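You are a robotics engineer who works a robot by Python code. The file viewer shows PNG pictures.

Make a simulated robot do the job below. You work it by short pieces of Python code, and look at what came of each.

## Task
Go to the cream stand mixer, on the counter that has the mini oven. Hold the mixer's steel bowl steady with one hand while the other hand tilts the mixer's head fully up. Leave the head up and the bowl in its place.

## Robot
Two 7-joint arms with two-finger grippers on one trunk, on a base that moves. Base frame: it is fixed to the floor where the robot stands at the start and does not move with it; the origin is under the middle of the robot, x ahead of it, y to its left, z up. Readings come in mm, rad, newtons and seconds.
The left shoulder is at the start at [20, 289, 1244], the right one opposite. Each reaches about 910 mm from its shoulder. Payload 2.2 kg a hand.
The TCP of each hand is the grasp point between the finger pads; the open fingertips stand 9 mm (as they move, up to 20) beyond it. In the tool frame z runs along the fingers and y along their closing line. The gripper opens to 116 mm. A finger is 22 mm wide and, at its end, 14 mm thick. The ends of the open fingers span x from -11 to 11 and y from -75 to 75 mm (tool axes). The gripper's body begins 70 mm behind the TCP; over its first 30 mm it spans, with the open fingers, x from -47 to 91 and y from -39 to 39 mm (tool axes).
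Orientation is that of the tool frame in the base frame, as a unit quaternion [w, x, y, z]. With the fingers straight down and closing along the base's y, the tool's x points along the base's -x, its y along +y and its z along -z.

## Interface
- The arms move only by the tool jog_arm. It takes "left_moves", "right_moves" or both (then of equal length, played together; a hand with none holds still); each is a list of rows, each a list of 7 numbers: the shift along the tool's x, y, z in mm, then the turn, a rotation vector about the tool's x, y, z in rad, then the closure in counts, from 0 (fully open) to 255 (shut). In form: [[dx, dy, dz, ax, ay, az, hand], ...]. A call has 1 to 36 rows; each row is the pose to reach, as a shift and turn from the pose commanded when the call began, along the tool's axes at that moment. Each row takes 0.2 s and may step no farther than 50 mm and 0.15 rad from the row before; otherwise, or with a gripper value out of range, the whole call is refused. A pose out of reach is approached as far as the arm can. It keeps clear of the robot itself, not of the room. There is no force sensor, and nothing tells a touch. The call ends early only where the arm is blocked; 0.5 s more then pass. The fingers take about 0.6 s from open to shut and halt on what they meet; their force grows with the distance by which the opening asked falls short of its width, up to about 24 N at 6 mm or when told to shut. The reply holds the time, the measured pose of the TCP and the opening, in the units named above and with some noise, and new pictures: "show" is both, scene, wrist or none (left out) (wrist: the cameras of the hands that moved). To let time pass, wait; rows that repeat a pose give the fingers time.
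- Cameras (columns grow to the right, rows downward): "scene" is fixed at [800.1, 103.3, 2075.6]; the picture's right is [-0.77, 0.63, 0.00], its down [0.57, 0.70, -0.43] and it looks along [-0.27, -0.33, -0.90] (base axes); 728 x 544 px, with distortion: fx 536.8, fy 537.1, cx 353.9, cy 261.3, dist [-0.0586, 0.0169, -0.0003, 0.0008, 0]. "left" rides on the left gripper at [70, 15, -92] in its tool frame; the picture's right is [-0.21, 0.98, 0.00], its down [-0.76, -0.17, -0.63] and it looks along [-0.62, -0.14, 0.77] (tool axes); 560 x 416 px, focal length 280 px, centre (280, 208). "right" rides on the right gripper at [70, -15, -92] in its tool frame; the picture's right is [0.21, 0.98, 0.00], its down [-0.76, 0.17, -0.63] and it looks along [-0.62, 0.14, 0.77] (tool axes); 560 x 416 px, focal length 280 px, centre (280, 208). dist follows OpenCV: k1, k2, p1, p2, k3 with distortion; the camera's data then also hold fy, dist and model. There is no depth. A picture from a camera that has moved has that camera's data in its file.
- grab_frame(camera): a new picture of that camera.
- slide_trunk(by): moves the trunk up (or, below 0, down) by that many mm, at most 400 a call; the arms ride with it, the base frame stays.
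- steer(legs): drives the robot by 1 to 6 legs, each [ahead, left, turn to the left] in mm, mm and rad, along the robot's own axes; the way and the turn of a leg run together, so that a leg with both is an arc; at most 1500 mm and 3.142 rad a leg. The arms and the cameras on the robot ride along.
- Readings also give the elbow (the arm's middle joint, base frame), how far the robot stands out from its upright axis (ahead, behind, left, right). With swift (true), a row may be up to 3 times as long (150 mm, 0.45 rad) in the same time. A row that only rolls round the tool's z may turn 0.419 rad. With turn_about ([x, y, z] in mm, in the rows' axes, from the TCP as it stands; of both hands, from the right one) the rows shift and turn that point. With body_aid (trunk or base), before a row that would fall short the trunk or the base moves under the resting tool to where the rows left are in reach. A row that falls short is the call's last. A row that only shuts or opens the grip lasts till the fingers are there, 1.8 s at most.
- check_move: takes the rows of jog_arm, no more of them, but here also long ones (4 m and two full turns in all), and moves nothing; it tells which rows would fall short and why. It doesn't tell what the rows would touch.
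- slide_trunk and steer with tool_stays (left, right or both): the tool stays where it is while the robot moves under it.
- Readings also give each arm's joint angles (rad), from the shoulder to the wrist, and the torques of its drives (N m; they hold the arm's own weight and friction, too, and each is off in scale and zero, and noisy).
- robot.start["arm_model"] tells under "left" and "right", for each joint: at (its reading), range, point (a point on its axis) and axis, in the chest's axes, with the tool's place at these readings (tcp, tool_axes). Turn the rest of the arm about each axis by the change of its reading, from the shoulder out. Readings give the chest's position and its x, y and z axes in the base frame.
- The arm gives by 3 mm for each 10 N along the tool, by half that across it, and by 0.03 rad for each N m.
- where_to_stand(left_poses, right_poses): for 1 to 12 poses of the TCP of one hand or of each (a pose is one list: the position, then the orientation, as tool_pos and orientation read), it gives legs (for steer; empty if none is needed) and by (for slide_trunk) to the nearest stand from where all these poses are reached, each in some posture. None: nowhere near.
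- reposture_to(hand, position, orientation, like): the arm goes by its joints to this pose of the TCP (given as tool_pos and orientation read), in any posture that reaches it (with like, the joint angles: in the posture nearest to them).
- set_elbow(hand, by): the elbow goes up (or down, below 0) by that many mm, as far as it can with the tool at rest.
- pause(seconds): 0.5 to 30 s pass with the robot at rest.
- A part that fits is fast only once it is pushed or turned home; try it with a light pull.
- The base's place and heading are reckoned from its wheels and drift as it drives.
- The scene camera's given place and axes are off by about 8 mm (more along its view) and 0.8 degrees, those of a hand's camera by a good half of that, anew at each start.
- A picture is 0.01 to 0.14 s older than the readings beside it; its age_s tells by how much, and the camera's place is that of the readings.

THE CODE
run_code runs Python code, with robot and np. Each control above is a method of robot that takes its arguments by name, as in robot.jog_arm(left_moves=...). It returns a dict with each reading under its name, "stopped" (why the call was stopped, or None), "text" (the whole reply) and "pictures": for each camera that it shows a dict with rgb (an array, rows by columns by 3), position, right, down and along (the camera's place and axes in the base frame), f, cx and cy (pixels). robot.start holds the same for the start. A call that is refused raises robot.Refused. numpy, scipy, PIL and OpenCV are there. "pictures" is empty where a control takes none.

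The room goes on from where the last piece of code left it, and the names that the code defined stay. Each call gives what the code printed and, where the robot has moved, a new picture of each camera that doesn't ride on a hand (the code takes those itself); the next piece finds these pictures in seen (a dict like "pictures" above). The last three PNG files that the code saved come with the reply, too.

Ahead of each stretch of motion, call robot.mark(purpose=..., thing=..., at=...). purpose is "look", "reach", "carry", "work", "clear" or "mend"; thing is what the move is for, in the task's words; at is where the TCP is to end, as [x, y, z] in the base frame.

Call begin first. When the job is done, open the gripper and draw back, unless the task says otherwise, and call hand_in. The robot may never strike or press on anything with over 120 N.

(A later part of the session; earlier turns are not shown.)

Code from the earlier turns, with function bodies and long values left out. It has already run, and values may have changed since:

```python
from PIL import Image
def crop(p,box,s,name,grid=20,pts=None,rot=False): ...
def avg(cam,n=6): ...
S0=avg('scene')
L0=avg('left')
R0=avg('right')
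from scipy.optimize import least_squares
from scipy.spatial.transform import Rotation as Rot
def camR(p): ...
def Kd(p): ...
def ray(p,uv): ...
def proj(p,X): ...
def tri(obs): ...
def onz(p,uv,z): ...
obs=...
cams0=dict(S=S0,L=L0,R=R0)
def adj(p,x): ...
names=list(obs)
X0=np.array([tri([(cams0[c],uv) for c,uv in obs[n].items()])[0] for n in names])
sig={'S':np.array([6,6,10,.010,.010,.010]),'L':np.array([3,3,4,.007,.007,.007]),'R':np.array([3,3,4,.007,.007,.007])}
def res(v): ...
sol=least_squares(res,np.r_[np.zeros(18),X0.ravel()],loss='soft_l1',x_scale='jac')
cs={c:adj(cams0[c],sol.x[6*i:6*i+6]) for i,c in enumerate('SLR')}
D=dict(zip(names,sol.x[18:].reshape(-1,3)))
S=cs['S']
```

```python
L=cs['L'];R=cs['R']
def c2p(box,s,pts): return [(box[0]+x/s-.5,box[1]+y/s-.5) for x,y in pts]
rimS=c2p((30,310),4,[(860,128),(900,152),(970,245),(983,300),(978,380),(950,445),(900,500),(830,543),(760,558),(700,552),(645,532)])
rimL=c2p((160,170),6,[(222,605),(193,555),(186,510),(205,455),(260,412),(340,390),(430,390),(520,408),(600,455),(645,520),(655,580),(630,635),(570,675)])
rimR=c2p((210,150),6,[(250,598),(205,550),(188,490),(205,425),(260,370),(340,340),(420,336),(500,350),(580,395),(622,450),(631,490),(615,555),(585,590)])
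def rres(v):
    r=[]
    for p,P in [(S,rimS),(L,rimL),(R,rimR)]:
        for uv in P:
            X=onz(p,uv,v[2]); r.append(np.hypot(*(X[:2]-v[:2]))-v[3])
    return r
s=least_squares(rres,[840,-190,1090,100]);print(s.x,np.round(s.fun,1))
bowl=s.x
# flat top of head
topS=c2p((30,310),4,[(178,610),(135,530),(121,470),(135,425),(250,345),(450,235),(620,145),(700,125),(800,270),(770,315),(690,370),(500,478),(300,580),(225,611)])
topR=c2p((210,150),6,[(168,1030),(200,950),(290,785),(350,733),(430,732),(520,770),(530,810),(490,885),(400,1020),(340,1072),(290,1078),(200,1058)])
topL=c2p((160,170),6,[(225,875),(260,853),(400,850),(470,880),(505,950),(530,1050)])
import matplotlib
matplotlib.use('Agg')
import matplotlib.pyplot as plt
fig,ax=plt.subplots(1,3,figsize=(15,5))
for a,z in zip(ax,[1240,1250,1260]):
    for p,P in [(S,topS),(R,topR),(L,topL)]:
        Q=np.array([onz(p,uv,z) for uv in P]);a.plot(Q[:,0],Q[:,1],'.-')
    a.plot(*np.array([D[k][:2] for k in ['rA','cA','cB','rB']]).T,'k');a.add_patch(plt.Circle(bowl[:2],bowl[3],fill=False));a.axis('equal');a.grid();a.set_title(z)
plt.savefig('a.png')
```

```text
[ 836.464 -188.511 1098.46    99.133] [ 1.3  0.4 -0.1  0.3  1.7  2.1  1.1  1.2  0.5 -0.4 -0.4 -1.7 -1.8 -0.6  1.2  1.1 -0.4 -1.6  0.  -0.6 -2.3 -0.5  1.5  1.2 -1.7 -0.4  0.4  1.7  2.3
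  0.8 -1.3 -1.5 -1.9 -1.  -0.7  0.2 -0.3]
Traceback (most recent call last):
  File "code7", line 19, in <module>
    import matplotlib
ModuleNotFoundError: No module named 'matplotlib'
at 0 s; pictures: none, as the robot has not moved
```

```python
th=np.radians(-8.4)
U=np.array([np.cos(th),np.sin(th),0]);V=np.array([-np.sin(th),np.cos(th),0]);Z=np.array([0,0,1.])
O=np.array([bowl[0],bowl[1],0])
M=np.array([U,V,Z])
tom=lambda X:(np.array(X)-O)@M.T
fromm=lambda m:np.array(m)@M+O
for k in ['rA','cA','cB','rB','bh_low','bh_up','railR','railL','seam','seamb','jar','tabc','oven','plug1']: print(k,tom(D[k]).round(0))
for z in [1245,1255,1265]:
    print(z)
    for p,P in [(S,topS),(R,topR),(L,topL)]:
        print([tuple(tom(onz(p,uv,z))[:2].round(0).astype(int).tolist()) for uv in P])
def onv(p,uv,v):
    o,d=ray(p,uv); om=tom(o); dm=M@d; return om+dm*(v-om[1])/dm[1]
for nm,uv in [('gap1',(110.5,477)),('gap2',(122,474)),('headlow',(186,441)),('headlow2',(140,465)),('colrear',(131,482)),('colbase',(147,488)),('colbasef',(185,468))]:
    print(nm,[onv(S,uv,v).round(0) for v in (45,55,65)])
print('knob',tom(tri([(S,(96,380)),(R,(228,291))])[0]))
print('robot',tom([0,-3,0]))
crop(S0,(90,420,220,520),9,'a.png',10)
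```

```text
rA [ -68.  -36. 1196.]
cA [ -94.  -34. 1195.]
cB [ -96.   32. 1196.]
rB [ -66.   34. 1196.]
bh_low [  -0. -129. 1021.]
bh_up [  -2. -127. 1079.]
railR [-297.  -91.  750.]
railL [-300.  309.  750.]
seam [-261. -477.  908.]
seamb [ 354. -475.  909.]
jar [-132. -370.  966.]
tabc [-287. -520.  881.]
oven [  -7.  383. 1166.]
plug1 [ 337. -170. 1101.]
1245
[(217, 28), (222, -7), (219, -31), (209, -44), (161, -51), (78, -52), (6, -52), (-25, -43), (-35, 29), (-17, 39), (18, 43), (96, 44), (174, 41), (202, 37)]
[(213, -37), (144, -42), (21, -41), (-18, -30), (-28, -3), (-19, 38), (3, 51), (56, 56), (169, 58), (222, 48), (236, 28), (232, -17)]
[(-4, -49), (-17, -33), (-16, 16), (4, 38), (53, 42), (132, 40)]
1255
[(213, 31), (218, -4), (215, -27), (205, -40), (158, -47), (76, -48), (4, -48), (-26, -40), (-35, 32), (-18, 42), (17, 46), (94, 46), (171, 43), (199, 40)]
[(195, -41), (128, -45), (7, -45), (-30, -34), (-40, -7), (-31, 32), (-10, 45), (42, 50), (152, 52), (204, 42), (217, 22), (214, -21)]
[(-21, -42), (-34, -26), (-33, 21), (-13, 42), (35, 46), (111, 44)]
1265
[(210, 34), (214, 0), (212, -23), (202, -36), (155, -43), (74, -44), (3, -44), (-27, -36), (-36, 35), (-19, 45), (16, 49), (92, 49), (168, 46), (195, 43)]
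[(177, -45), (111, -49), (-6, -49), (-42, -38), (-53, -12), (-44, 26), (-23, 39), (28, 43), (134, 46), (185, 36), (198, 17), (195, -25)]
[(-38, -35), (-50, -20), (-49, 26), (-30, 46), (16, 50), (90, 48)]
gap1 [array([ 215.,   45., 1127.]), array([ 202.,   55., 1168.]), array([ 190.,   65., 1208.])]
gap2 [array([ 203.,   45., 1106.]), array([ 191.,   55., 1147.]), array([ 179.,   65., 1188.])]
headlow [array([  91.,   45., 1086.]), array([  83.,   55., 1128.]), array([  76.,   65., 1169.])]
headlow2 [array([ 173.,   45., 1099.]), array([ 162.,   55., 1140.]), array([ 151.,   65., 1182.])]
colrear [array([ 220.,   45., 1019.]), array([ 207.,   55., 1064.]), array([ 194.,   65., 1108.])]
colbase [array([230.,  45., 898.]), array([217.,  55., 948.]), array([204.,  65., 998.])]
colbasef [array([151.,  45., 880.]), array([141.,  55., 931.]), array([131.,  65., 982.])]
knob [ 157.707  -86.972 1199.088]
robot [-854.59    61.328    0.   ]
at 0 s; pictures: a.png
```

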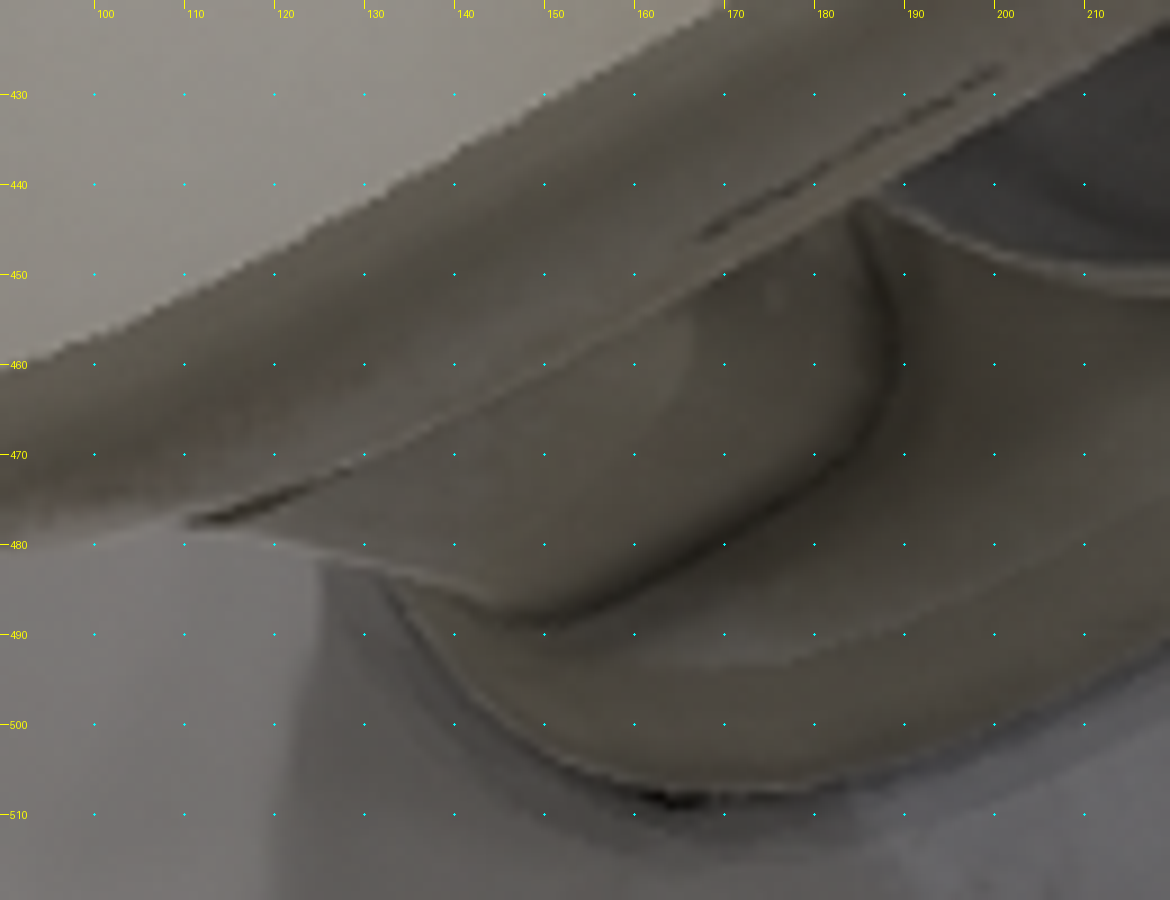

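```python
AM=robot.start['arm_model']
def fk(side,q,full=False):
    m=AM[side];T=np.eye(4);P=[]
    for i in range(7):
        a=np.array(m['axis'][i]);a=a/np.linalg.norm(a);p=np.array(m['point'][i])
        P.append((T@np.r_[p,1])[:3])
        Ri=Rot.from_rotvec(a*(q[i]-m['at'][i])).as_matrix()
        Ti=np.eye(4);Ti[:3,:3]=Ri;Ti[:3,3]=p-Ri@p;T=T@Ti
    pos=(T@np.r_[m['tcp'],1])[:3]; A=np.array(m['tool_axes']).T
    u_,s_,vt=np.linalg.svd(A);Rm=T[:3,:3]@(u_@vt)
    return (pos,Rm,np.array(P)) if full else (pos,Rm)
def ik(side,pos,Rm,q0,w=0.5,elb=None):
    rg=np.array(AM[side]['range'])
    def f(q):
        p,R_,P=fk(side,q,True)
        r=np.r_[p-pos,300*Rot.from_matrix(R_@Rm.T).as_rotvec(),w*(q-q0)]
        return r
    s=least_squares(f,np.clip(q0,rg[:,0]+.011,rg[:,1]-.011),bounds=(rg[:,0]+.01,rg[:,1]-.01))
    return s.x,np.linalg.norm(s.fun[:6])
def quat(Rm):
    x,y,z,w=Rot.from_matrix(Rm).as_quat();return [float(w),float(x),float(y),float(z)]
def mat(q): return Rot.from_quat([q[1],q[2],q[3],q[0]]).as_matrix()
# tool frames in mixer axes (u,v,z)
def Rleft(pitch,yaw=0,sx=1):
    z=np.array([np.cos(pitch),0,-np.sin(pitch)]);x=np.array([0,sx,0.]);y=np.cross(z,x)
    Rm=np.array([x,y,z]).T
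    return Rot.from_rotvec(np.array([np.sin(pitch),0,np.cos(pitch)])*yaw).as_matrix()@Rm
def Rright(yaw,pitch,up):
    z=np.array([np.cos(yaw)*np.cos(pitch),np.sin(yaw)*np.cos(pitch),-np.sin(pitch)])
    y=np.array([-np.sin(yaw),np.cos(yaw),0])*(-1 if up else 1);x=np.cross(y,z)
    return np.array([x,y,z]).T
def arc(phi,H=(195,1150),P0=(-95,1196)):
    d=np.array(P0)-H;c,s_=np.cos(phi),np.sin(phi)
    return np.array([H[0]+c*d[0]+s_*d[1],0,H[1]-s_*d[0]+c*d[1]])
for ph in (0,20,35,45,60): print(ph,arc(np.radians(ph)))
for sd in ('left','right'):
    p,R_,P=fk(sd,np.zeros(7),True);print(sd,p,'\n',R_,'\n',P)
for nm,uv,z in [('bottle',(346,45),881),('bowl1',(256,95),881),('bowl2',(230,35),881),('scale',(470,45),881)]: print(nm,tom(onz(S,uv,z)).round(0))
```

```text
0 [ -95.    0. 1196.]
20 [ -61.778    0.    1292.412]
35 [ -16.17     0.    1354.018]
45 [  22.466    0.    1387.588]
60 [  89.837    0.    1424.147]
left [  18.816  289.033 -906.823] 
 [[-1.    -0.     0.003]
 [-0.     1.    -0.001]
 [-0.003 -0.001 -1.   ]] 
 [[  16.4    217.4      0.8  ]
 [  16.401  290.4      0.696]
 [  16.633  290.232 -108.509]
 [ -13.943  289.887 -363.375]
 [  17.605  289.702 -470.766]
 [  18.251  289.379 -699.22 ]
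 [  18.399  289.321 -754.221]]
right [  18.997 -288.025 -906.067] 
 [[-1.     0.     0.003]
 [ 0.     1.    -0.001]
 [-0.003 -0.001 -1.   ]] 
 [[  16.4   -213.8      1.4  ]
 [  16.4   -286.8      1.504]
 [  16.643 -286.914 -107.695]
 [ -13.894 -287.26  -362.542]
 [  17.767 -287.401 -469.934]
 [  18.408 -287.756 -698.458]
 [  18.546 -287.791 -753.46 ]]
bottle [-756. -826.  881.]
bowl1 [-429. -782.  881.]
bowl2 [ -467. -1041.   881.]
scale [-1092.  -639.   881.]
at 0 s; pictures: none, as the robot has not moved
```

```python
from scipy.spatial.transform import Slerp
qL0=np.array(robot.start['left_joint angles']);qR0=np.array(robot.start['right_joint angles'])
def follow(side,q,poses,chest):
    out=[]
    for p,Rm in poses:
        q,e=ik(side,p-chest,Rm,q,w=2.0); out.append((q,e))
    return out
def interp(p0,R0_,p1,R1,n):
    sl=Slerp([0,1],Rot.from_matrix([R0_,R1]))
    return [(p0+(p1-p0)*t,sl(t).as_matrix()) for t in np.linspace(0,1,n+1)[1:]]
def margin(side,q):
    rg=np.array(AM[side]['range']);return np.minimum(q-rg[:,0],rg[:,1]-q).min()
for su,sv,cz in [(-680,0,1242),(-680,-50,1242),(-660,-50,1242),(-660,-50,1320)]:
    chest=np.array([su+3,sv,cz])
    print('stand',su,sv,cz)
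    for sx in (1,-1):
        p0,R0_=fk('left',qL0);p0=p0+chest
        ps=interp(p0,R0_,arc(0)-[90,0,0],Rleft(0.0,0,sx),12)+[(arc(np.radians(a)),Rleft(np.radians(a*.6),0,sx)) for a in range(0,61,10)]
        o=follow('left',qL0,ps,chest)
        print(' L',sx,np.round([e for q,e in o],0))
        for i in (12,15,17,18): print('    ',o[i][0],(fk('left',o[i][0],True)[2][3]+chest).round(0))
    for yaw,pit,up in [(60,20,0),(60,20,1),(75,25,0),(45,15,0)]:
        p0,R0_=fk('right',qR0);p0=p0+chest
        Rr=Rright(np.radians(yaw),np.radians(pit),up);g=np.array([0,-128,1055.])
        ps=interp(p0,R0_,g-80*Rr[:,2],Rr,14)+[(g,Rr)]
        o=follow('right',qR0,ps,chest)
        print(' R',yaw,pit,up,np.round([e for q,e in o],0),o[-1][0],(fk('right',o[-1][0],True)[2][3]+chest).round(0))
```

```text
stand -680 0 1242
 L 1 [ 0.  0.  0.  0.  0.  0.  0.  0.  0.  0.  0.  0.  0.  0.  0.  0.  0.  0. 13.]
     [ 2.419 -0.364  0.587  1.882 -2.449 -1.283  1.157] [-421.  145. 1477.]
     [ 2.573 -0.139  0.705  1.56  -1.921 -0.77   0.391] [-449.  220. 1532.]
     [ 2.319 -0.112  0.937  0.923 -1.453 -0.921 -0.48 ] [-385.  225. 1474.]
     [ 2.09  -0.34   1.071  0.181 -1.3   -1.098 -1.011] [-364.  143. 1396.]
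 L -1 [ 0.  0.  0.  0.  0.  0.  0.  0.  0.  0. 40. 91. 86. 39.  0.  0.  0.  0. 13.]
     [ 1.614  0.236  1.623  1.871 -2.852 -1.622  2.992] [-300.  345. 1261.]
     [ 1.718  0.153  1.819  1.56  -2.655 -1.539  2.846] [-301.  316. 1304.]
     [ 1.855 -0.052  1.949  0.923 -2.407 -1.394  2.47 ] [-317.  243. 1356.]
     [ 2.002 -0.339  2.034  0.181 -2.283 -1.185  2.108] [-364.  143. 1396.]
 R 60 20 0 [0. 0. 0. 0. 0. 0. 0. 0. 0. 0. 0. 0. 0. 0. 0.] [ 1.39   0.687  1.526  1.404 -0.655 -0.351 -1.11 ] [-364. -494. 1189.]
 R 60 20 1 [0. 0. 0. 0. 0. 0. 0. 0. 0. 0. 0. 0. 0. 0. 0.] [ 1.781  0.559  0.857  1.404  0.781 -0.378  0.954] [-342. -460. 1292.]
 R 75 25 0 [0. 0. 0. 0. 0. 0. 0. 0. 0. 0. 0. 0. 0. 0. 0.] [ 1.504  0.583  1.381  1.157 -0.361 -0.722 -1.418] [-341. -461. 1217.]
 R 45 15 0 [0. 0. 0. 0. 0. 0. 0. 0. 0. 0. 0. 0. 0. 0. 0.] [ 2.017  0.263  0.341  1.586 -1.059  0.71   0.162] [-329. -371. 1371.]
stand -680 -50 1242
 L 1 [0. 0. 0. 0. 0. 0. 0. 0. 0. 0. 0. 0. 0. 0. 0. 0. 0. 0. 0.]
     [ 2.48  -0.361  0.475  1.992 -2.517 -1.248  1.307] [-433.   99. 1491.]
     [ 2.71  -0.201  0.485  1.669 -1.957 -0.549  0.583] [-488.  154. 1553.]
     [ 2.417 -0.039  0.784  1.07  -1.349 -0.798 -0.471] [-404.  205. 1500.]
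     [ 2.16  -0.206  0.945  0.377 -1.176 -1.055 -0.984] [-359.  141. 1424.]
 L -1 [ 0.  0.  0.  0.  0.  0.  0.  0.  0.  0. 38. 88. 83. 36.  0.  0.  0.  0.  0.]
     [ 1.601  0.38   1.639  1.985 -2.852 -1.592  2.992] [-311.  346. 1256.]
     [ 1.715  0.286  1.822  1.669 -2.625 -1.522  2.835] [-308.  314. 1302.]
     [ 1.843  0.089  1.934  1.071 -2.366 -1.409  2.472] [-312.  244. 1352.]
     [ 1.966 -0.187  2.01   0.379 -2.263 -1.26   2.126] [-341.  145. 1391.]
 R 60 20 0 [0. 0. 0. 0. 0. 0. 0. 0. 0. 0. 0. 0. 0. 0. 0.] [ 1.39   0.598  1.527  1.397 -0.823 -0.29  -0.929] [-347. -516. 1186.]
 R 60 20 1 [0. 0. 0. 0. 0. 0. 0. 0. 0. 0. 0. 0. 0. 0. 0.] [ 1.732  0.496  0.949  1.397  0.778 -0.28   0.951] [-330. -487. 1280.]
 R 75 25 0 [0. 0. 0. 0. 0. 0. 0. 0. 0. 0. 0. 0. 0. 0. 0.] [ 1.484  0.504  1.42   1.156 -0.44  -0.659 -1.334] [-329. -486. 1211.]
 R 45 15 0 [0. 0. 0. 0. 0. 0. 0. 0. 0. 0. 0. 0. 0. 0. 0.] [ 2.031  0.094  0.289  1.568 -0.904  0.765  0.176] [-322. -362. 1379.]
stand -660 -50 1242
 L 1 [0. 0. 0. 0. 0. 0. 0. 0. 0. 0. 0. 0. 0. 0. 0. 0. 0. 0. 0.]
     [ 2.505 -0.361  0.509  2.05  -2.499 -1.289  1.315] [-420.   98. 1497.]
     [ 2.743 -0.174  0.526  1.737 -1.978 -0.593  0.604] [-478.  162. 1561.]
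     [ 2.47  -0.017  0.782  1.173 -1.377 -0.794 -0.401] [-398.  213. 1514.]
     [ 2.263 -0.113  0.923  0.656 -1.21  -1.005 -0.826] [-353.  175. 1458.]
 L -1 [ 0.  0.  0.  0.  0.  0.  0.  0.  0.  0. 38. 88. 84. 37.  0.  0.  0.  0.  0.]
     [ 1.594  0.383  1.654  2.047 -2.852 -1.651  2.992] [-291.  347. 1254.]
     [ 1.703  0.294  1.844  1.737 -2.631 -1.582  2.846] [-288.  317. 1299.]
     [ 1.829  0.119  1.954  1.174 -2.38  -1.472  2.509] [-291.  255. 1348.]
     [ 1.922 -0.076  2.005  0.657 -2.291 -1.369  2.245] [-307.  185. 1380.]
 R 60 20 0 [0. 0. 0. 0. 0. 0. 0. 0. 0. 0. 0. 0. 0. 0. 0.] [ 1.41   0.638  1.488  1.491 -0.891 -0.236 -0.841] [-334. -529. 1192.]
 R 60 20 1 [0. 0. 0. 0. 0. 0. 0. 0. 0. 0. 0. 0. 0. 0. 0.] [ 1.713  0.553  1.006  1.491  0.764 -0.212  0.913] [-318. -505. 1274.]
 R 75 25 0 [0. 0. 0. 0. 0. 0. 0. 0. 0. 0. 0. 0. 0. 0. 0.] [ 1.491  0.556  1.41   1.269 -0.469 -0.6   -1.298] [-316. -503. 1214.]
 R 45 15 0 [0. 0. 0. 0. 0. 0. 0. 0. 0. 0. 0. 0. 0. 0. 0.] [ 2.067  0.069  0.254  1.652 -0.851  0.826  0.147] [-307. -354. 1391.]
stand -660 -50 1320
 L 1 [0. 0. 0. 0. 0. 0. 0. 0. 0. 0. 0. 0. 0. 0. 0. 0. 0. 0. 0.]
     [ 2.249 -0.345  0.486  1.994 -2.584 -1.476  1.303] [-361.  104. 1512.]
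     [ 2.569 -0.124  0.591  1.811 -2.222 -0.79   0.773] [-425.  179. 1609.]
     [ 2.424 -0.012  0.734  1.335 -1.593 -0.721 -0.13 ] [-385.  215. 1580.]
     [ 2.251 -0.035  0.885  0.944 -1.378 -0.876 -0.571] [-347.  204. 1535.]
 L -1 [  0.   0.   0.   0.   0.   0.   0.   0.   0.  22.  74. 127. 118.  70.  23.   0.   0.   0.   0.]
     [ 1.517  0.387  1.602  2.016 -2.852 -1.6    2.992] [-292.  349. 1304.]
     [ 1.584  0.321  1.768  1.811 -2.756 -1.562  2.935] [-286.  326. 1332.]
     [ 1.707  0.182  1.899  1.335 -2.457 -1.451  2.623] [-282.  277. 1381.]
     [ 1.775  0.041  1.947  0.945 -2.348 -1.377  2.407] [-286.  227. 1407.]
 R 60 20 0 [0. 0. 0. 0. 0. 0. 0. 0. 0. 0. 0. 0. 0. 0. 0.] [ 1.16   0.591  1.673  1.387 -0.953 -0.282 -0.992] [-346. -514. 1198.]
 R 60 20 1 [0. 0. 0. 0. 0. 0. 0. 0. 0. 0. 0. 0. 0. 0. 0.] [ 1.512  0.533  1.09   1.387  0.748 -0.239  0.79 ] [-314. -498. 1289.]
 R 75 25 0 [0. 0. 0. 0. 0. 0. 0. 0. 0. 0. 0. 0. 0. 0. 0.] [ 1.316  0.513  1.493  1.167 -0.503 -0.611 -1.419] [-319. -488. 1236.]
 R 45 15 0 [0. 0. 0. 0. 0. 0. 0. 0. 0. 0. 0. 0. 0. 0. 0.] [ 1.889  0.011  0.197  1.54  -0.825  0.924  0.13 ] [-285. -334. 1407.]
at 0 s; pictures: none, as the robot has not moved
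```

```python
goal=fromm([-675,-45,0]);print(goal)
d=goal[:2]-np.array([0.2,-2.9]);turn=th-0.001
c,s_=np.cos(-turn/2),np.sin(-turn/2)
leg=[c*d[0]-s_*d[1],s_*d[0]+c*d[1],turn];print(leg)
endR=goal+383*U-278*V+1547*Z
robot.mark(purpose='reach',thing='cream stand mixer',at=endR.round().tolist())
r=robot.steer(legs=[[float(x) for x in leg]])
print(r['text'])
S1=avg('scene');L1=avg('left');R1=avg('right')
crop(L1,(0,0,560,416),2,'b.png',40);crop(R1,(0,0,560,416),2,'c.png',40)
```

```text
[ 162.131 -134.423    0.   ]
[np.float64(171.1883606465366), np.float64(-119.22417040145542), np.float64(-0.1476076571675237)]
time: 2.3
left_tool_pos: [561.8, -155.6, 1469.0]
left_orientation: [-0.001, 0.072, 0.997, 0.001]
left_grip_width: 114.2
left_joint angles: [2.803, -0.01, 0.862, 1.122, -0.257, -1.78, 0.78]
left_joint torques: [15.69, 8.05, 0.57, -9.25, -0.01, -0.08, 0.27]
left_elbow: [358.7, 105.1, 1580.3]
right_tool_pos: [499.4, -469.3, 1546.0]
right_orientation: [0.002, 0.073, 0.997, 0.003]
right_grip_width: 114.5
right_joint angles: [2.967, 0.319, 0.613, 1.129, -0.401, -2.011, 0.412]
right_joint torques: [9.66, -3.06, 4.49, -7.38, 0.19, -0.07, 0.05]
right_elbow: [211.9, -532.3, 1583.6]
trunk travel left (down, up): [-387.0, 103.0]
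robot x, y, heading: [158.4, -130.7, -0.148]
stands out: [454.0, 308.0, 355.0, 470.0]
chest position: [164.9, -136.3, 1242.2]
chest axes: [[0.9893, -0.146, -0.0026], [0.146, 0.9893, 0.0025], [0.0022, -0.0029, 1.0]]
at 2 s; pictures: scene, b.png, c.png
```

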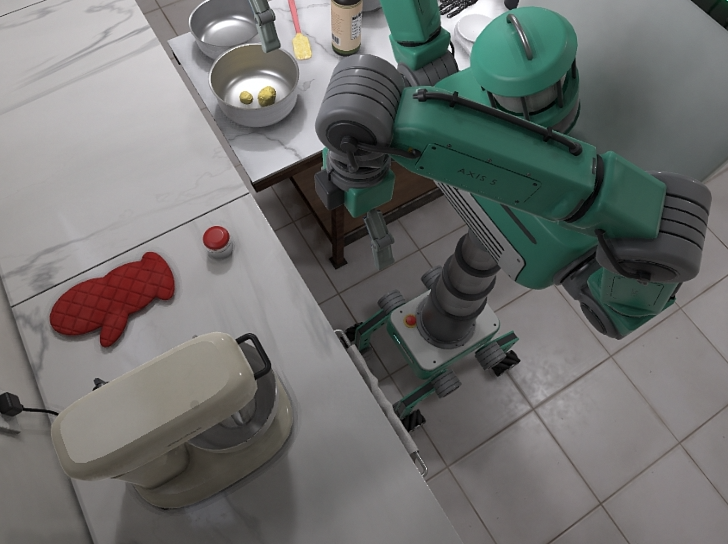

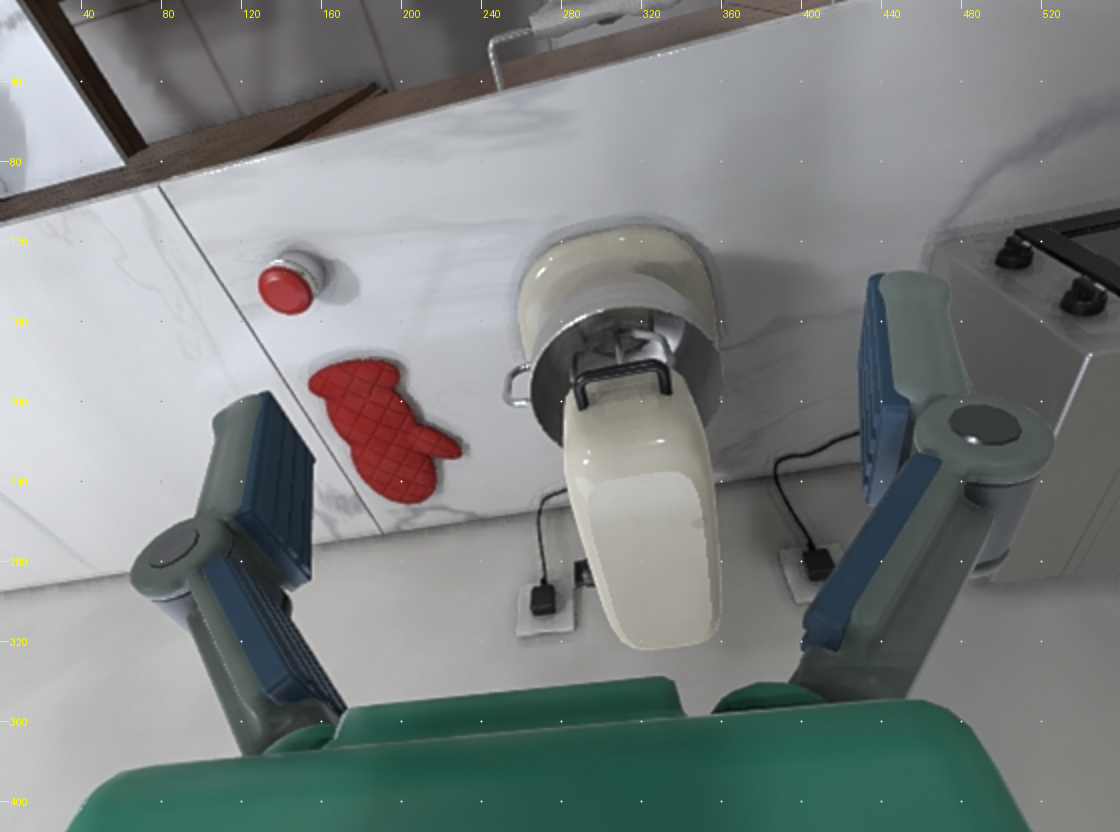

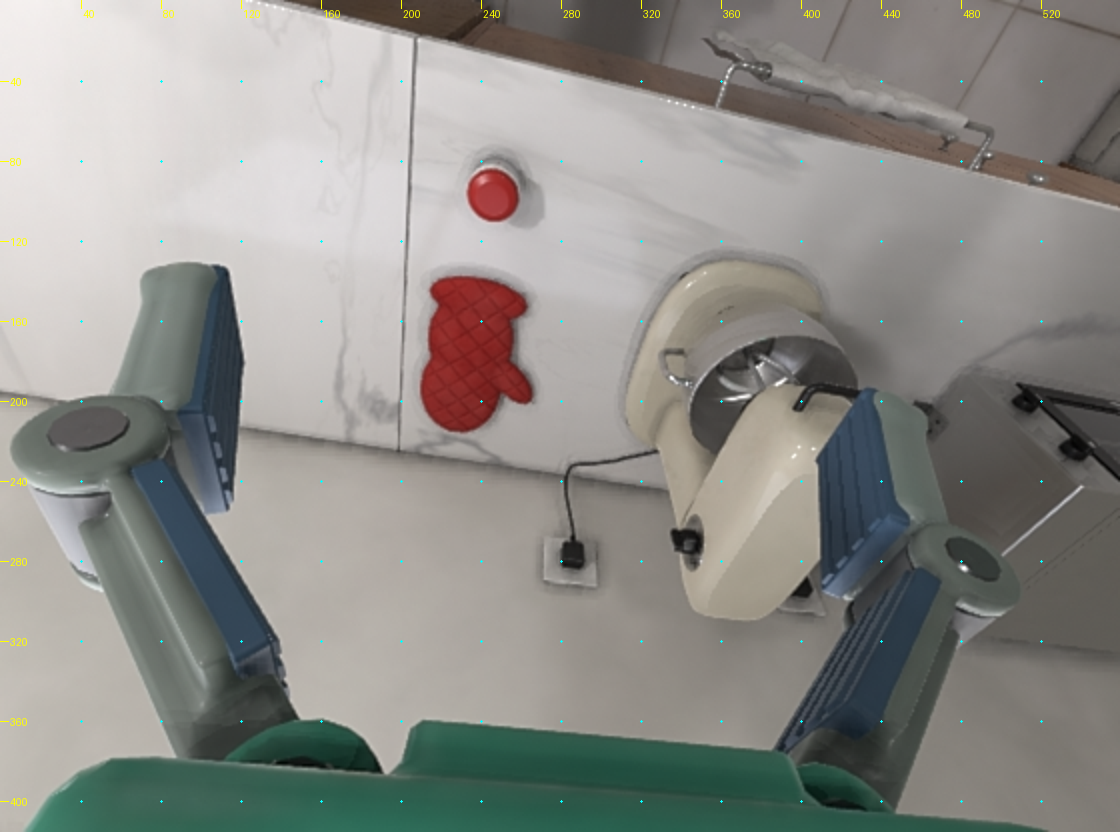

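```python
xS,xL,xR=sol.x[:18].reshape(3,6)
L1a=adj(L1,xL);R1a=adj(R1,xR)
ks=['rA','cA','cB','rB','bh_low','bh_up','jar','seam','seamb','thumb','railR','oven','plug1']
for k in ks: print(k,proj(L1a,D[k])[0].round(1),proj(R1a,D[k])[0].round(1))
crop(L1,(240,105,375,250),8,'a.png',10,proj(L1a,[D[k] for k in ks]))
crop(R1,(305,120,445,315),6,'b.png',10,proj(R1a,[D[k] for k in ks]))
im=Image.new('RGB',(1400,1000))
crop(L1,(60,10,280,280),3,'t1.tmp.bmp',20,proj(L1a,[D[k] for k in ks]));crop(R1,(180,10,400,300),3,'t2.tmp.bmp',20,proj(R1a,[D[k] for k in ks]))
im.paste(Image.open('t1.tmp.bmp'),(0,0));im.paste(Image.open('t2.tmp.bmp'),(700,0));im.save('c.png')
```

```text
rA [290.4 202.4] [397.8 204.6]
cA [288.5 188.9] [405.2 194.1]
cB [329.6 181.1] [435.7 199.4]
rB [332.6 195.6] [428.5 210.5]
bh_low [254.8 185.7] [330.5 176.4]
bh_up [253.2 200.1] [334.7 189. ]
jar [140.8 145.1] [247.3  99.3]
seam [77.6 91.3] [208.7  20.2]
seamb [190.7 265.8] [199.6 225. ]
thumb [229.2 225.8] [263.8 200.4]
railR [244.8  20.7] [364.9  34.1]
oven [544.5 176.9] [539.9 244.1]
plug1 [270.9 299.6] [286.4 278. ]
at 2 s; pictures: a.png, b.png, c.png
```

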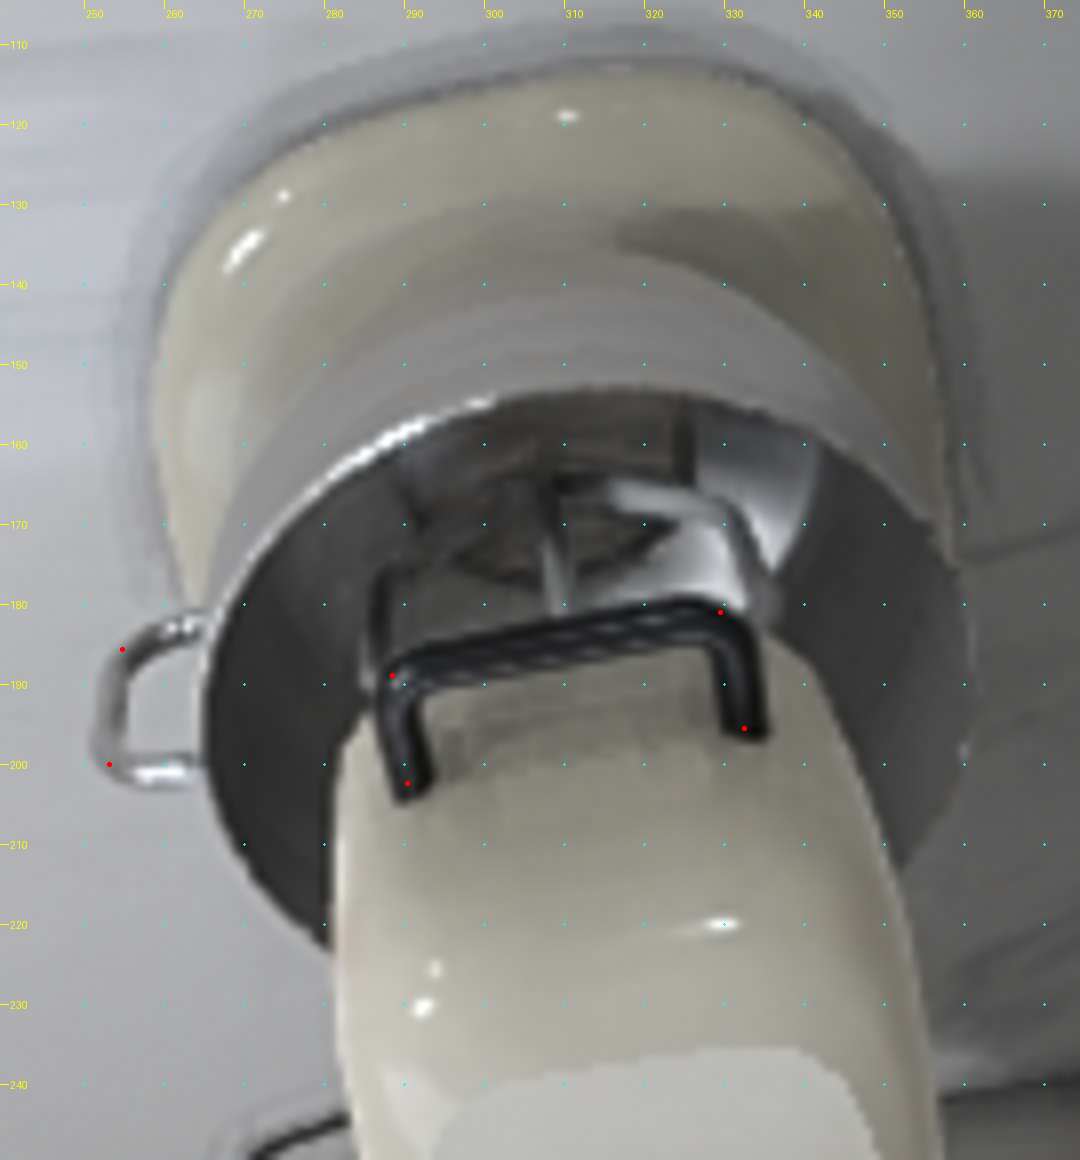

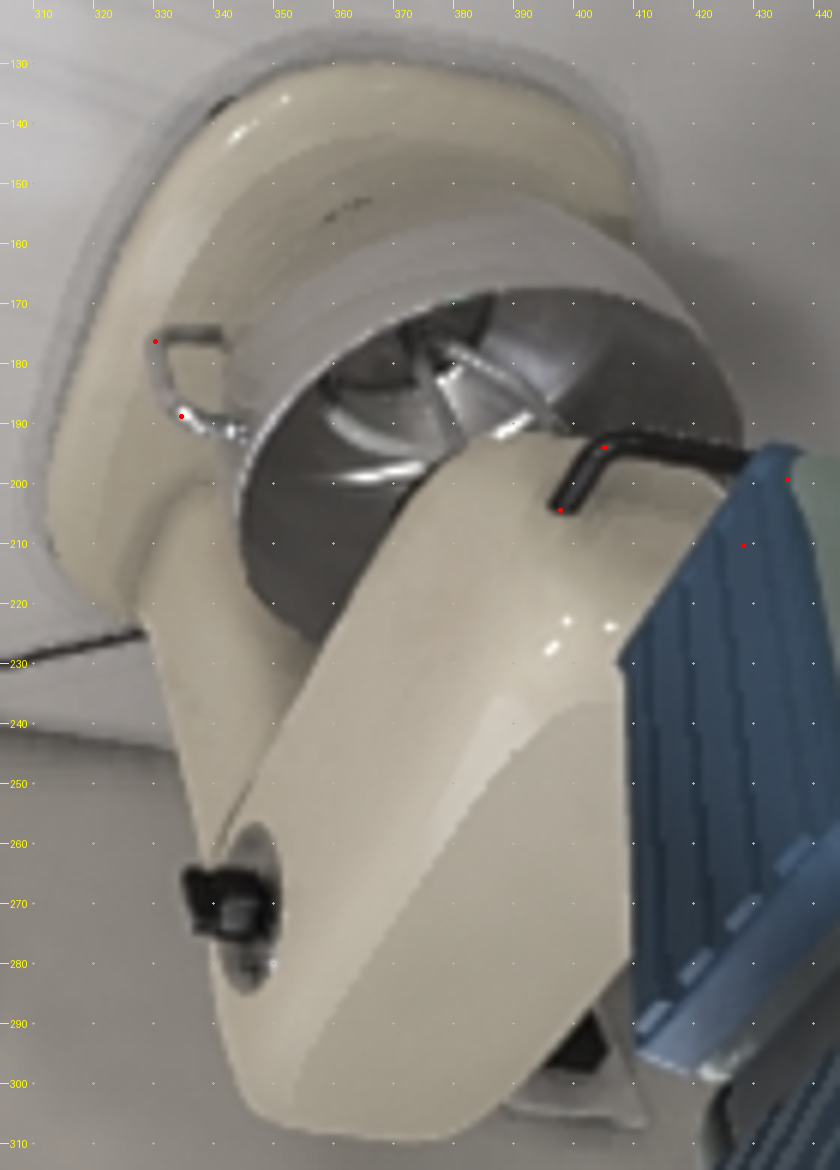

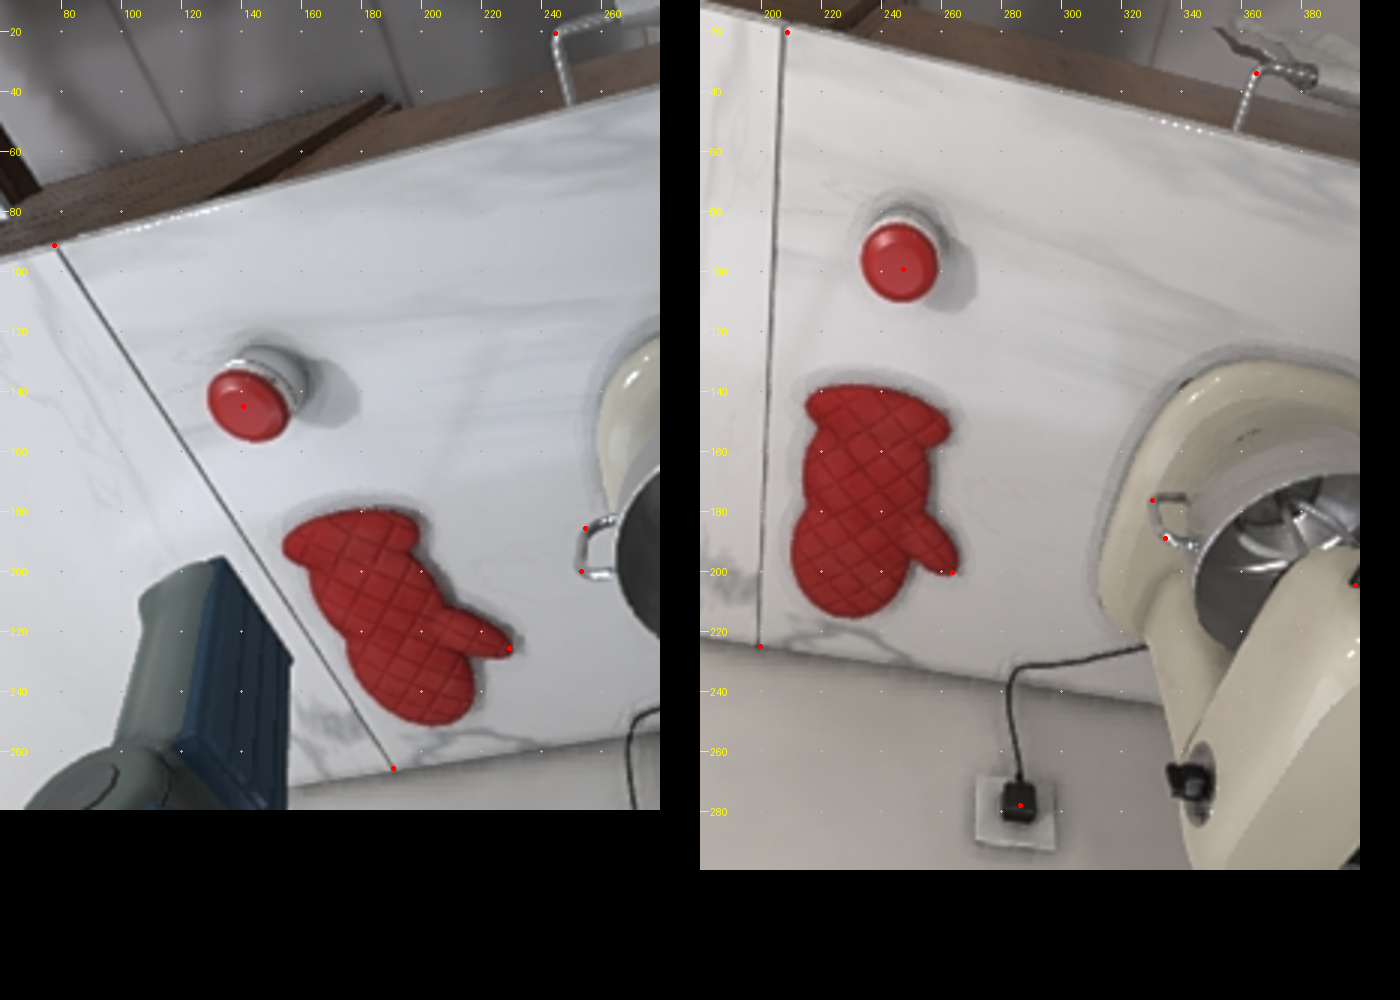

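```python
def pose(r,side): return np.array(r[side+'_tool_pos'],float),mat(r[side+'_orientation'])
def rows_from(p0,R0_,poses,grips):
    out=[]
    for (p,Rm),g in zip(poses,grips):
        out.append([float(x) for x in np.r_[R0_.T@(p-p0),Rot.from_matrix(R0_.T@Rm).as_rotvec(),g]])
    return out
def steps(rows):
    a=np.array([[0]*7]+rows,float)
    return np.linalg.norm(np.diff(a[:,:3],axis=0),axis=1).max(),max((Rot.from_rotvec(a[i,3:6]).inv()*Rot.from_rotvec(a[i+1,3:6])).magnitude() for i in range(len(a)-1))
def ease(n,a=0.25):
    t=(np.arange(n)+.5)/n;v=np.minimum(1,np.minimum(t,1-t)/a);s=np.cumsum(v);return s/s[-1]
def bez(p0,p1,p2,t): return (1-t)**2*p0+2*t*(1-t)*p1+t*t*p2
def path(p0,R0_,pm,p1,R1_,n):
    sl=Slerp([0,1],Rot.from_matrix([R0_,R1_]))
    return [(bez(p0,pm,p1,t),sl(min(1,t)).as_matrix()) for t in ease(n)]
pL,RL=pose(r,'left');pR,RR=pose(r,'right')
gL=fromm([-95,-1,1196]);RgL=M.T@Rleft(np.radians(5))
gR=fromm([-1,-128,1051]);RgR=M.T@Rright(np.radians(82),np.radians(20),0)
preL=gL-65*RgL[:,2];preR=gR-65*RgR[:,2]
n=22
PL=path(pL,RL,fromm([-240,0,1250]),preL,RgL,n)
PR=path(pR,RR,fromm([-60,-290,1200]),preR,RgR,n)
gr=np.linspace(0,140,n+1)[1:].round()
rowsL=rows_from(pL,RL,PL,gr);rowsR=rows_from(pR,RR,PR,gr)
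print(steps(rowsL),steps(rowsR))
print(robot.check_move(left_moves=rowsL,right_moves=rowsR)['text'])
ch=np.array(r['chest position']);CA=np.array(r['chest axes']).T
print(CA)
```

```text
(np.float64(23.629490934821625), 0.12368431793946347) (np.float64(45.019895001863176), 0.10899582133830411)
every row is in reach
[[ 0.989  0.146  0.002]
 [-0.146  0.989 -0.003]
 [-0.003  0.003  1.   ]]
at 2 s; pictures: scene
```

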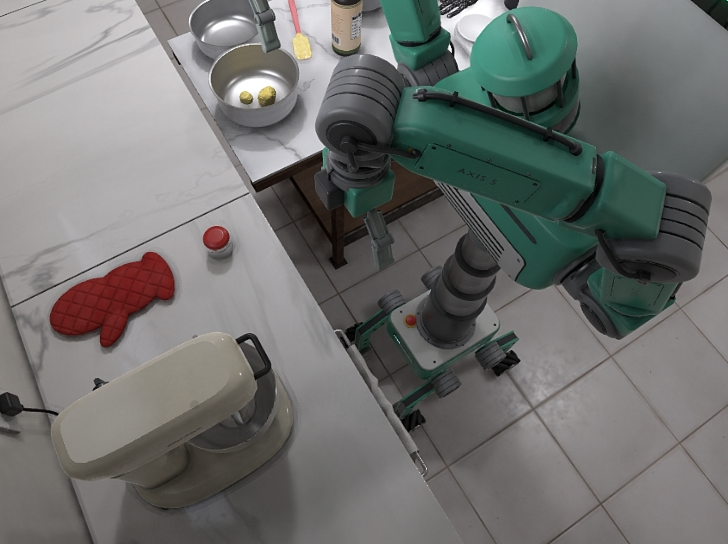

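```python
for side,P,q in [('left',PL,np.array(r['left_joint angles'])),('right',PR,np.array(r['right_joint angles']))]:
    for i,(p,Rm) in enumerate(P):
        q,e=ik(side,CA.T@(p-ch),CA.T@Rm,q,w=2.0)
        J=fk(side,q,True)[2]@CA.T+ch
        if i%3==0: print(side,i,round(e),q.round(2),'tcp',tom(p).round(),'wrist',tom(J[5]).round(),'elb',tom(J[3]).round(),'cam',tom(p+Rm@[91,0,-92]).round())
full=PL+[(gL,RgL)]+[(fromm(arc(np.radians(a))),M.T@Rleft(np.radians(5+a*.6))) for a in range(6,67,6)]
print(robot.check_move(left_moves=rows_from(pL,RL,full,[140]*len(full)))['text'])
fullR=PR+[(gR,RgR)]
print(robot.check_move(right_moves=rows_from(pR,RR,fullR,[140]*len(fullR)))['text'])
```

```text
left 0 0 [ 2.79 -0.02  0.86  1.12 -0.26 -1.77  0.77] tcp [-276.   -7. 1467.] wrist [-277.   -9. 1674.] elb [-512.  213. 1578.] cam [-368.   -8. 1558.]
left 3 0 [ 2.82 -0.02  0.86  1.27 -0.37 -1.64  0.7 ] tcp [-270.   -6. 1432.] wrist [-291.  -26. 1637.] elb [-523.  213. 1583.] cam [-369.   -5. 1514.]
left 6 0 [ 2.88 -0.05  0.86  1.54 -0.59 -1.38  0.63] tcp [-255.   -4. 1367.] wrist [-323.  -54. 1557.] elb [-541.  201. 1588.] cam [-367.    6. 1430.]
left 9 0 [ 2.93 -0.14  0.82  1.79 -0.86 -1.1   0.66] tcp [-236.   -3. 1309.] wrist [-353.  -67. 1468.] elb [-560.  171. 1589.] cam [-356.   23. 1352.]
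left 12 0 [ 2.96 -0.27  0.78  1.98 -1.26 -0.88  0.86] tcp [-214.   -1. 1263.] wrist [-375.  -63. 1379.] elb [-570.  126. 1579.] cam [-333.   44. 1288.]
left 15 0 [ 2.9  -0.39  0.71  2.12 -1.83 -0.88  1.22] tcp [-190.   -1. 1227.] wrist [-382.  -41. 1296.] elb [-554.   86. 1557.] cam [-299.   67. 1240.]
left 18 0 [ 2.72 -0.39  0.64  2.17 -2.26 -1.13  1.34] tcp [-168.   -1. 1207.] wrist [-373.  -12. 1237.] elb [-498.   87. 1534.] cam [-264.   85. 1215.]
left 21 0 [ 2.66 -0.39  0.6   2.18 -2.38 -1.21  1.35] tcp [-160.   -1. 1202.] wrist [-367.   -1. 1220.] elb [-481.   88. 1524.] cam [-251.   90. 1210.]
right 0 0 [ 2.96  0.33  0.61  1.14 -0.41 -1.99  0.4 ] tcp [-290. -327. 1542.] wrist [-292. -329. 1750.] elb [-566. -433. 1583.] cam [-382. -328. 1633.]
right 3 0 [ 2.93  0.41  0.63  1.32 -0.44 -1.74  0.36] tcp [-253. -320. 1487.] wrist [-271. -338. 1693.] elb [-559. -463. 1570.] cam [-351. -338. 1570.]
right 6 0 [ 2.8   0.57  0.66  1.56 -0.53 -1.3   0.2 ] tcp [-185. -304. 1382.] wrist [-229. -358. 1577.] elb [-526. -513. 1533.] cam [-288. -353. 1442.]
right 9 0 [ 2.56  0.69  0.72  1.66 -0.61 -0.93 -0.05] tcp [-123. -282. 1284.] wrist [-185. -377. 1458.] elb [-475. -549. 1476.] cam [-220. -361. 1316.]
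right 12 0 [ 2.22  0.77  0.89  1.61 -0.59 -0.71 -0.45] tcp [ -74. -256. 1201.] wrist [-138. -391. 1345.] elb [-421. -568. 1396.] cam [-154. -358. 1203.]
right 15 0 [ 1.81  0.76  1.19  1.44 -0.46 -0.69 -0.98] tcp [ -37. -226. 1132.] wrist [ -90. -394. 1242.] elb [-377. -563. 1299.] cam [ -90. -341. 1105.]
right 18 0 [ 1.53  0.66  1.41  1.2  -0.34 -0.83 -1.4 ] tcp [ -15. -198. 1086.] wrist [ -50. -386. 1167.] elb [-349. -531. 1226.] cam [ -41. -316. 1038.]
right 21 0 [ 1.46  0.61  1.47  1.11 -0.31 -0.9  -1.53] tcp [ -10. -188. 1073.] wrist [ -37. -382. 1144.] elb [-341. -515. 1205.] cam [ -26. -305. 1019.]
left hand would fall short: row 33, 34 (row 33: the arm is stretched; short by 6.0 mm and 0.017 rad; no clear posture reaches the last pose from here; it does with the base 200.0 mm ahead and 0.0 to the left; with body_aid the robot looks for a place from which the rows are in reach)
every row is in reach
at 2 s; pictures: scene
```

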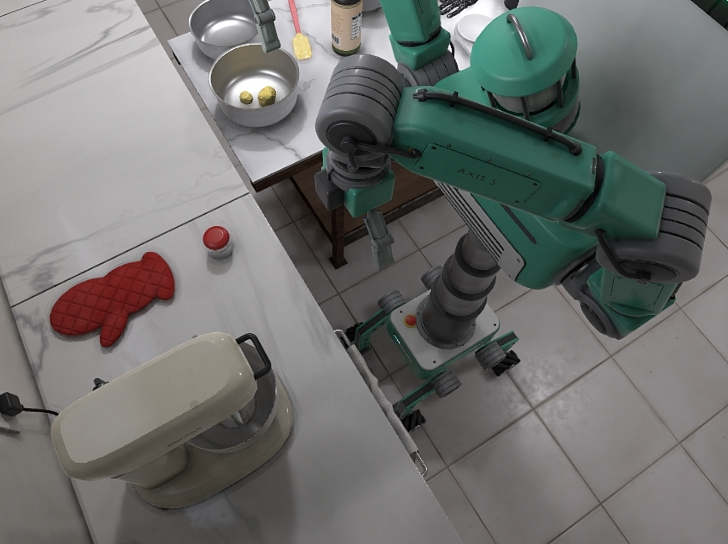

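```python
robot.mark(purpose='reach',thing="mixer's steel bowl (right hand) and mixer's head (left hand)",at=gR.round().tolist())
r=robot.jog_arm(left_moves=rowsL,right_moves=rowsR)
print(r['text'])
for sd,t in (('left',preL),('right',preR)): print(sd,tom(r[sd+'_tool_pos']).round(1),tom(t).round(1))
S2=avg('scene');L2=avg('left');R2=avg('right')
L2a=adj(L2,xL);R2a=adj(R2,xR)
ks=['rA','cA','cB','rB','bh_low','bh_up']
crop(L2,(0,0,560,416),2,'b.png',40,proj(L2a,[D[k] for k in ks]));crop(R2,(0,0,560,416),2,'c.png',40,proj(R2a,[D[k] for k in ks]))
```

```text
time: 7.8
left_tool_pos: [677.8, -161.2, 1203.9]
left_orientation: [0.511, 0.56, 0.479, 0.442]
left_grip_width: 50.5
left_joint angles: [2.555, -0.218, 0.688, 2.211, -2.435, -1.358, 1.183]
left_joint torques: [16.99, 8.31, 0.19, -5.52, -0.33, -1.27, 0.26]
left_elbow: [420.8, 17.6, 1522.9]
right_tool_pos: [799.8, -372.0, 1074.0]
right_orientation: [0.46, -0.489, 0.657, 0.342]
right_grip_width: 50.1
right_joint angles: [1.457, 0.625, 1.496, 1.154, -0.346, -0.876, -1.501]
right_joint torques: [19.65, -0.05, 11.12, 1.03, 1.3, -0.05, 0.08]
right_elbow: [418.3, -653.3, 1205.9]
left joints allow a turn about the tool's z of: [0.175, -2.618]
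right joints allow a turn about the tool's z of: [5.236, -1.745]
trunk travel left (down, up): [-387.0, 103.0]
robot x, y, heading: [158.4, -130.7, -0.148]
stands out: [711.0, 307.0, 354.0, 550.0]
chest position: [167.1, -135.5, 1243.9]
chest axes: [[0.9893, -0.1459, -0.0043], [0.146, 0.9893, 0.0022], [0.0039, -0.0028, 1.0]]
left [-161.     3.8 1203.9] [-159.8   -1.  1201.7]
right [  -9.5 -186.9 1074. ] [  -9.5 -188.5 1073.2]
at 8 s; pictures: scene, b.png, c.png
```

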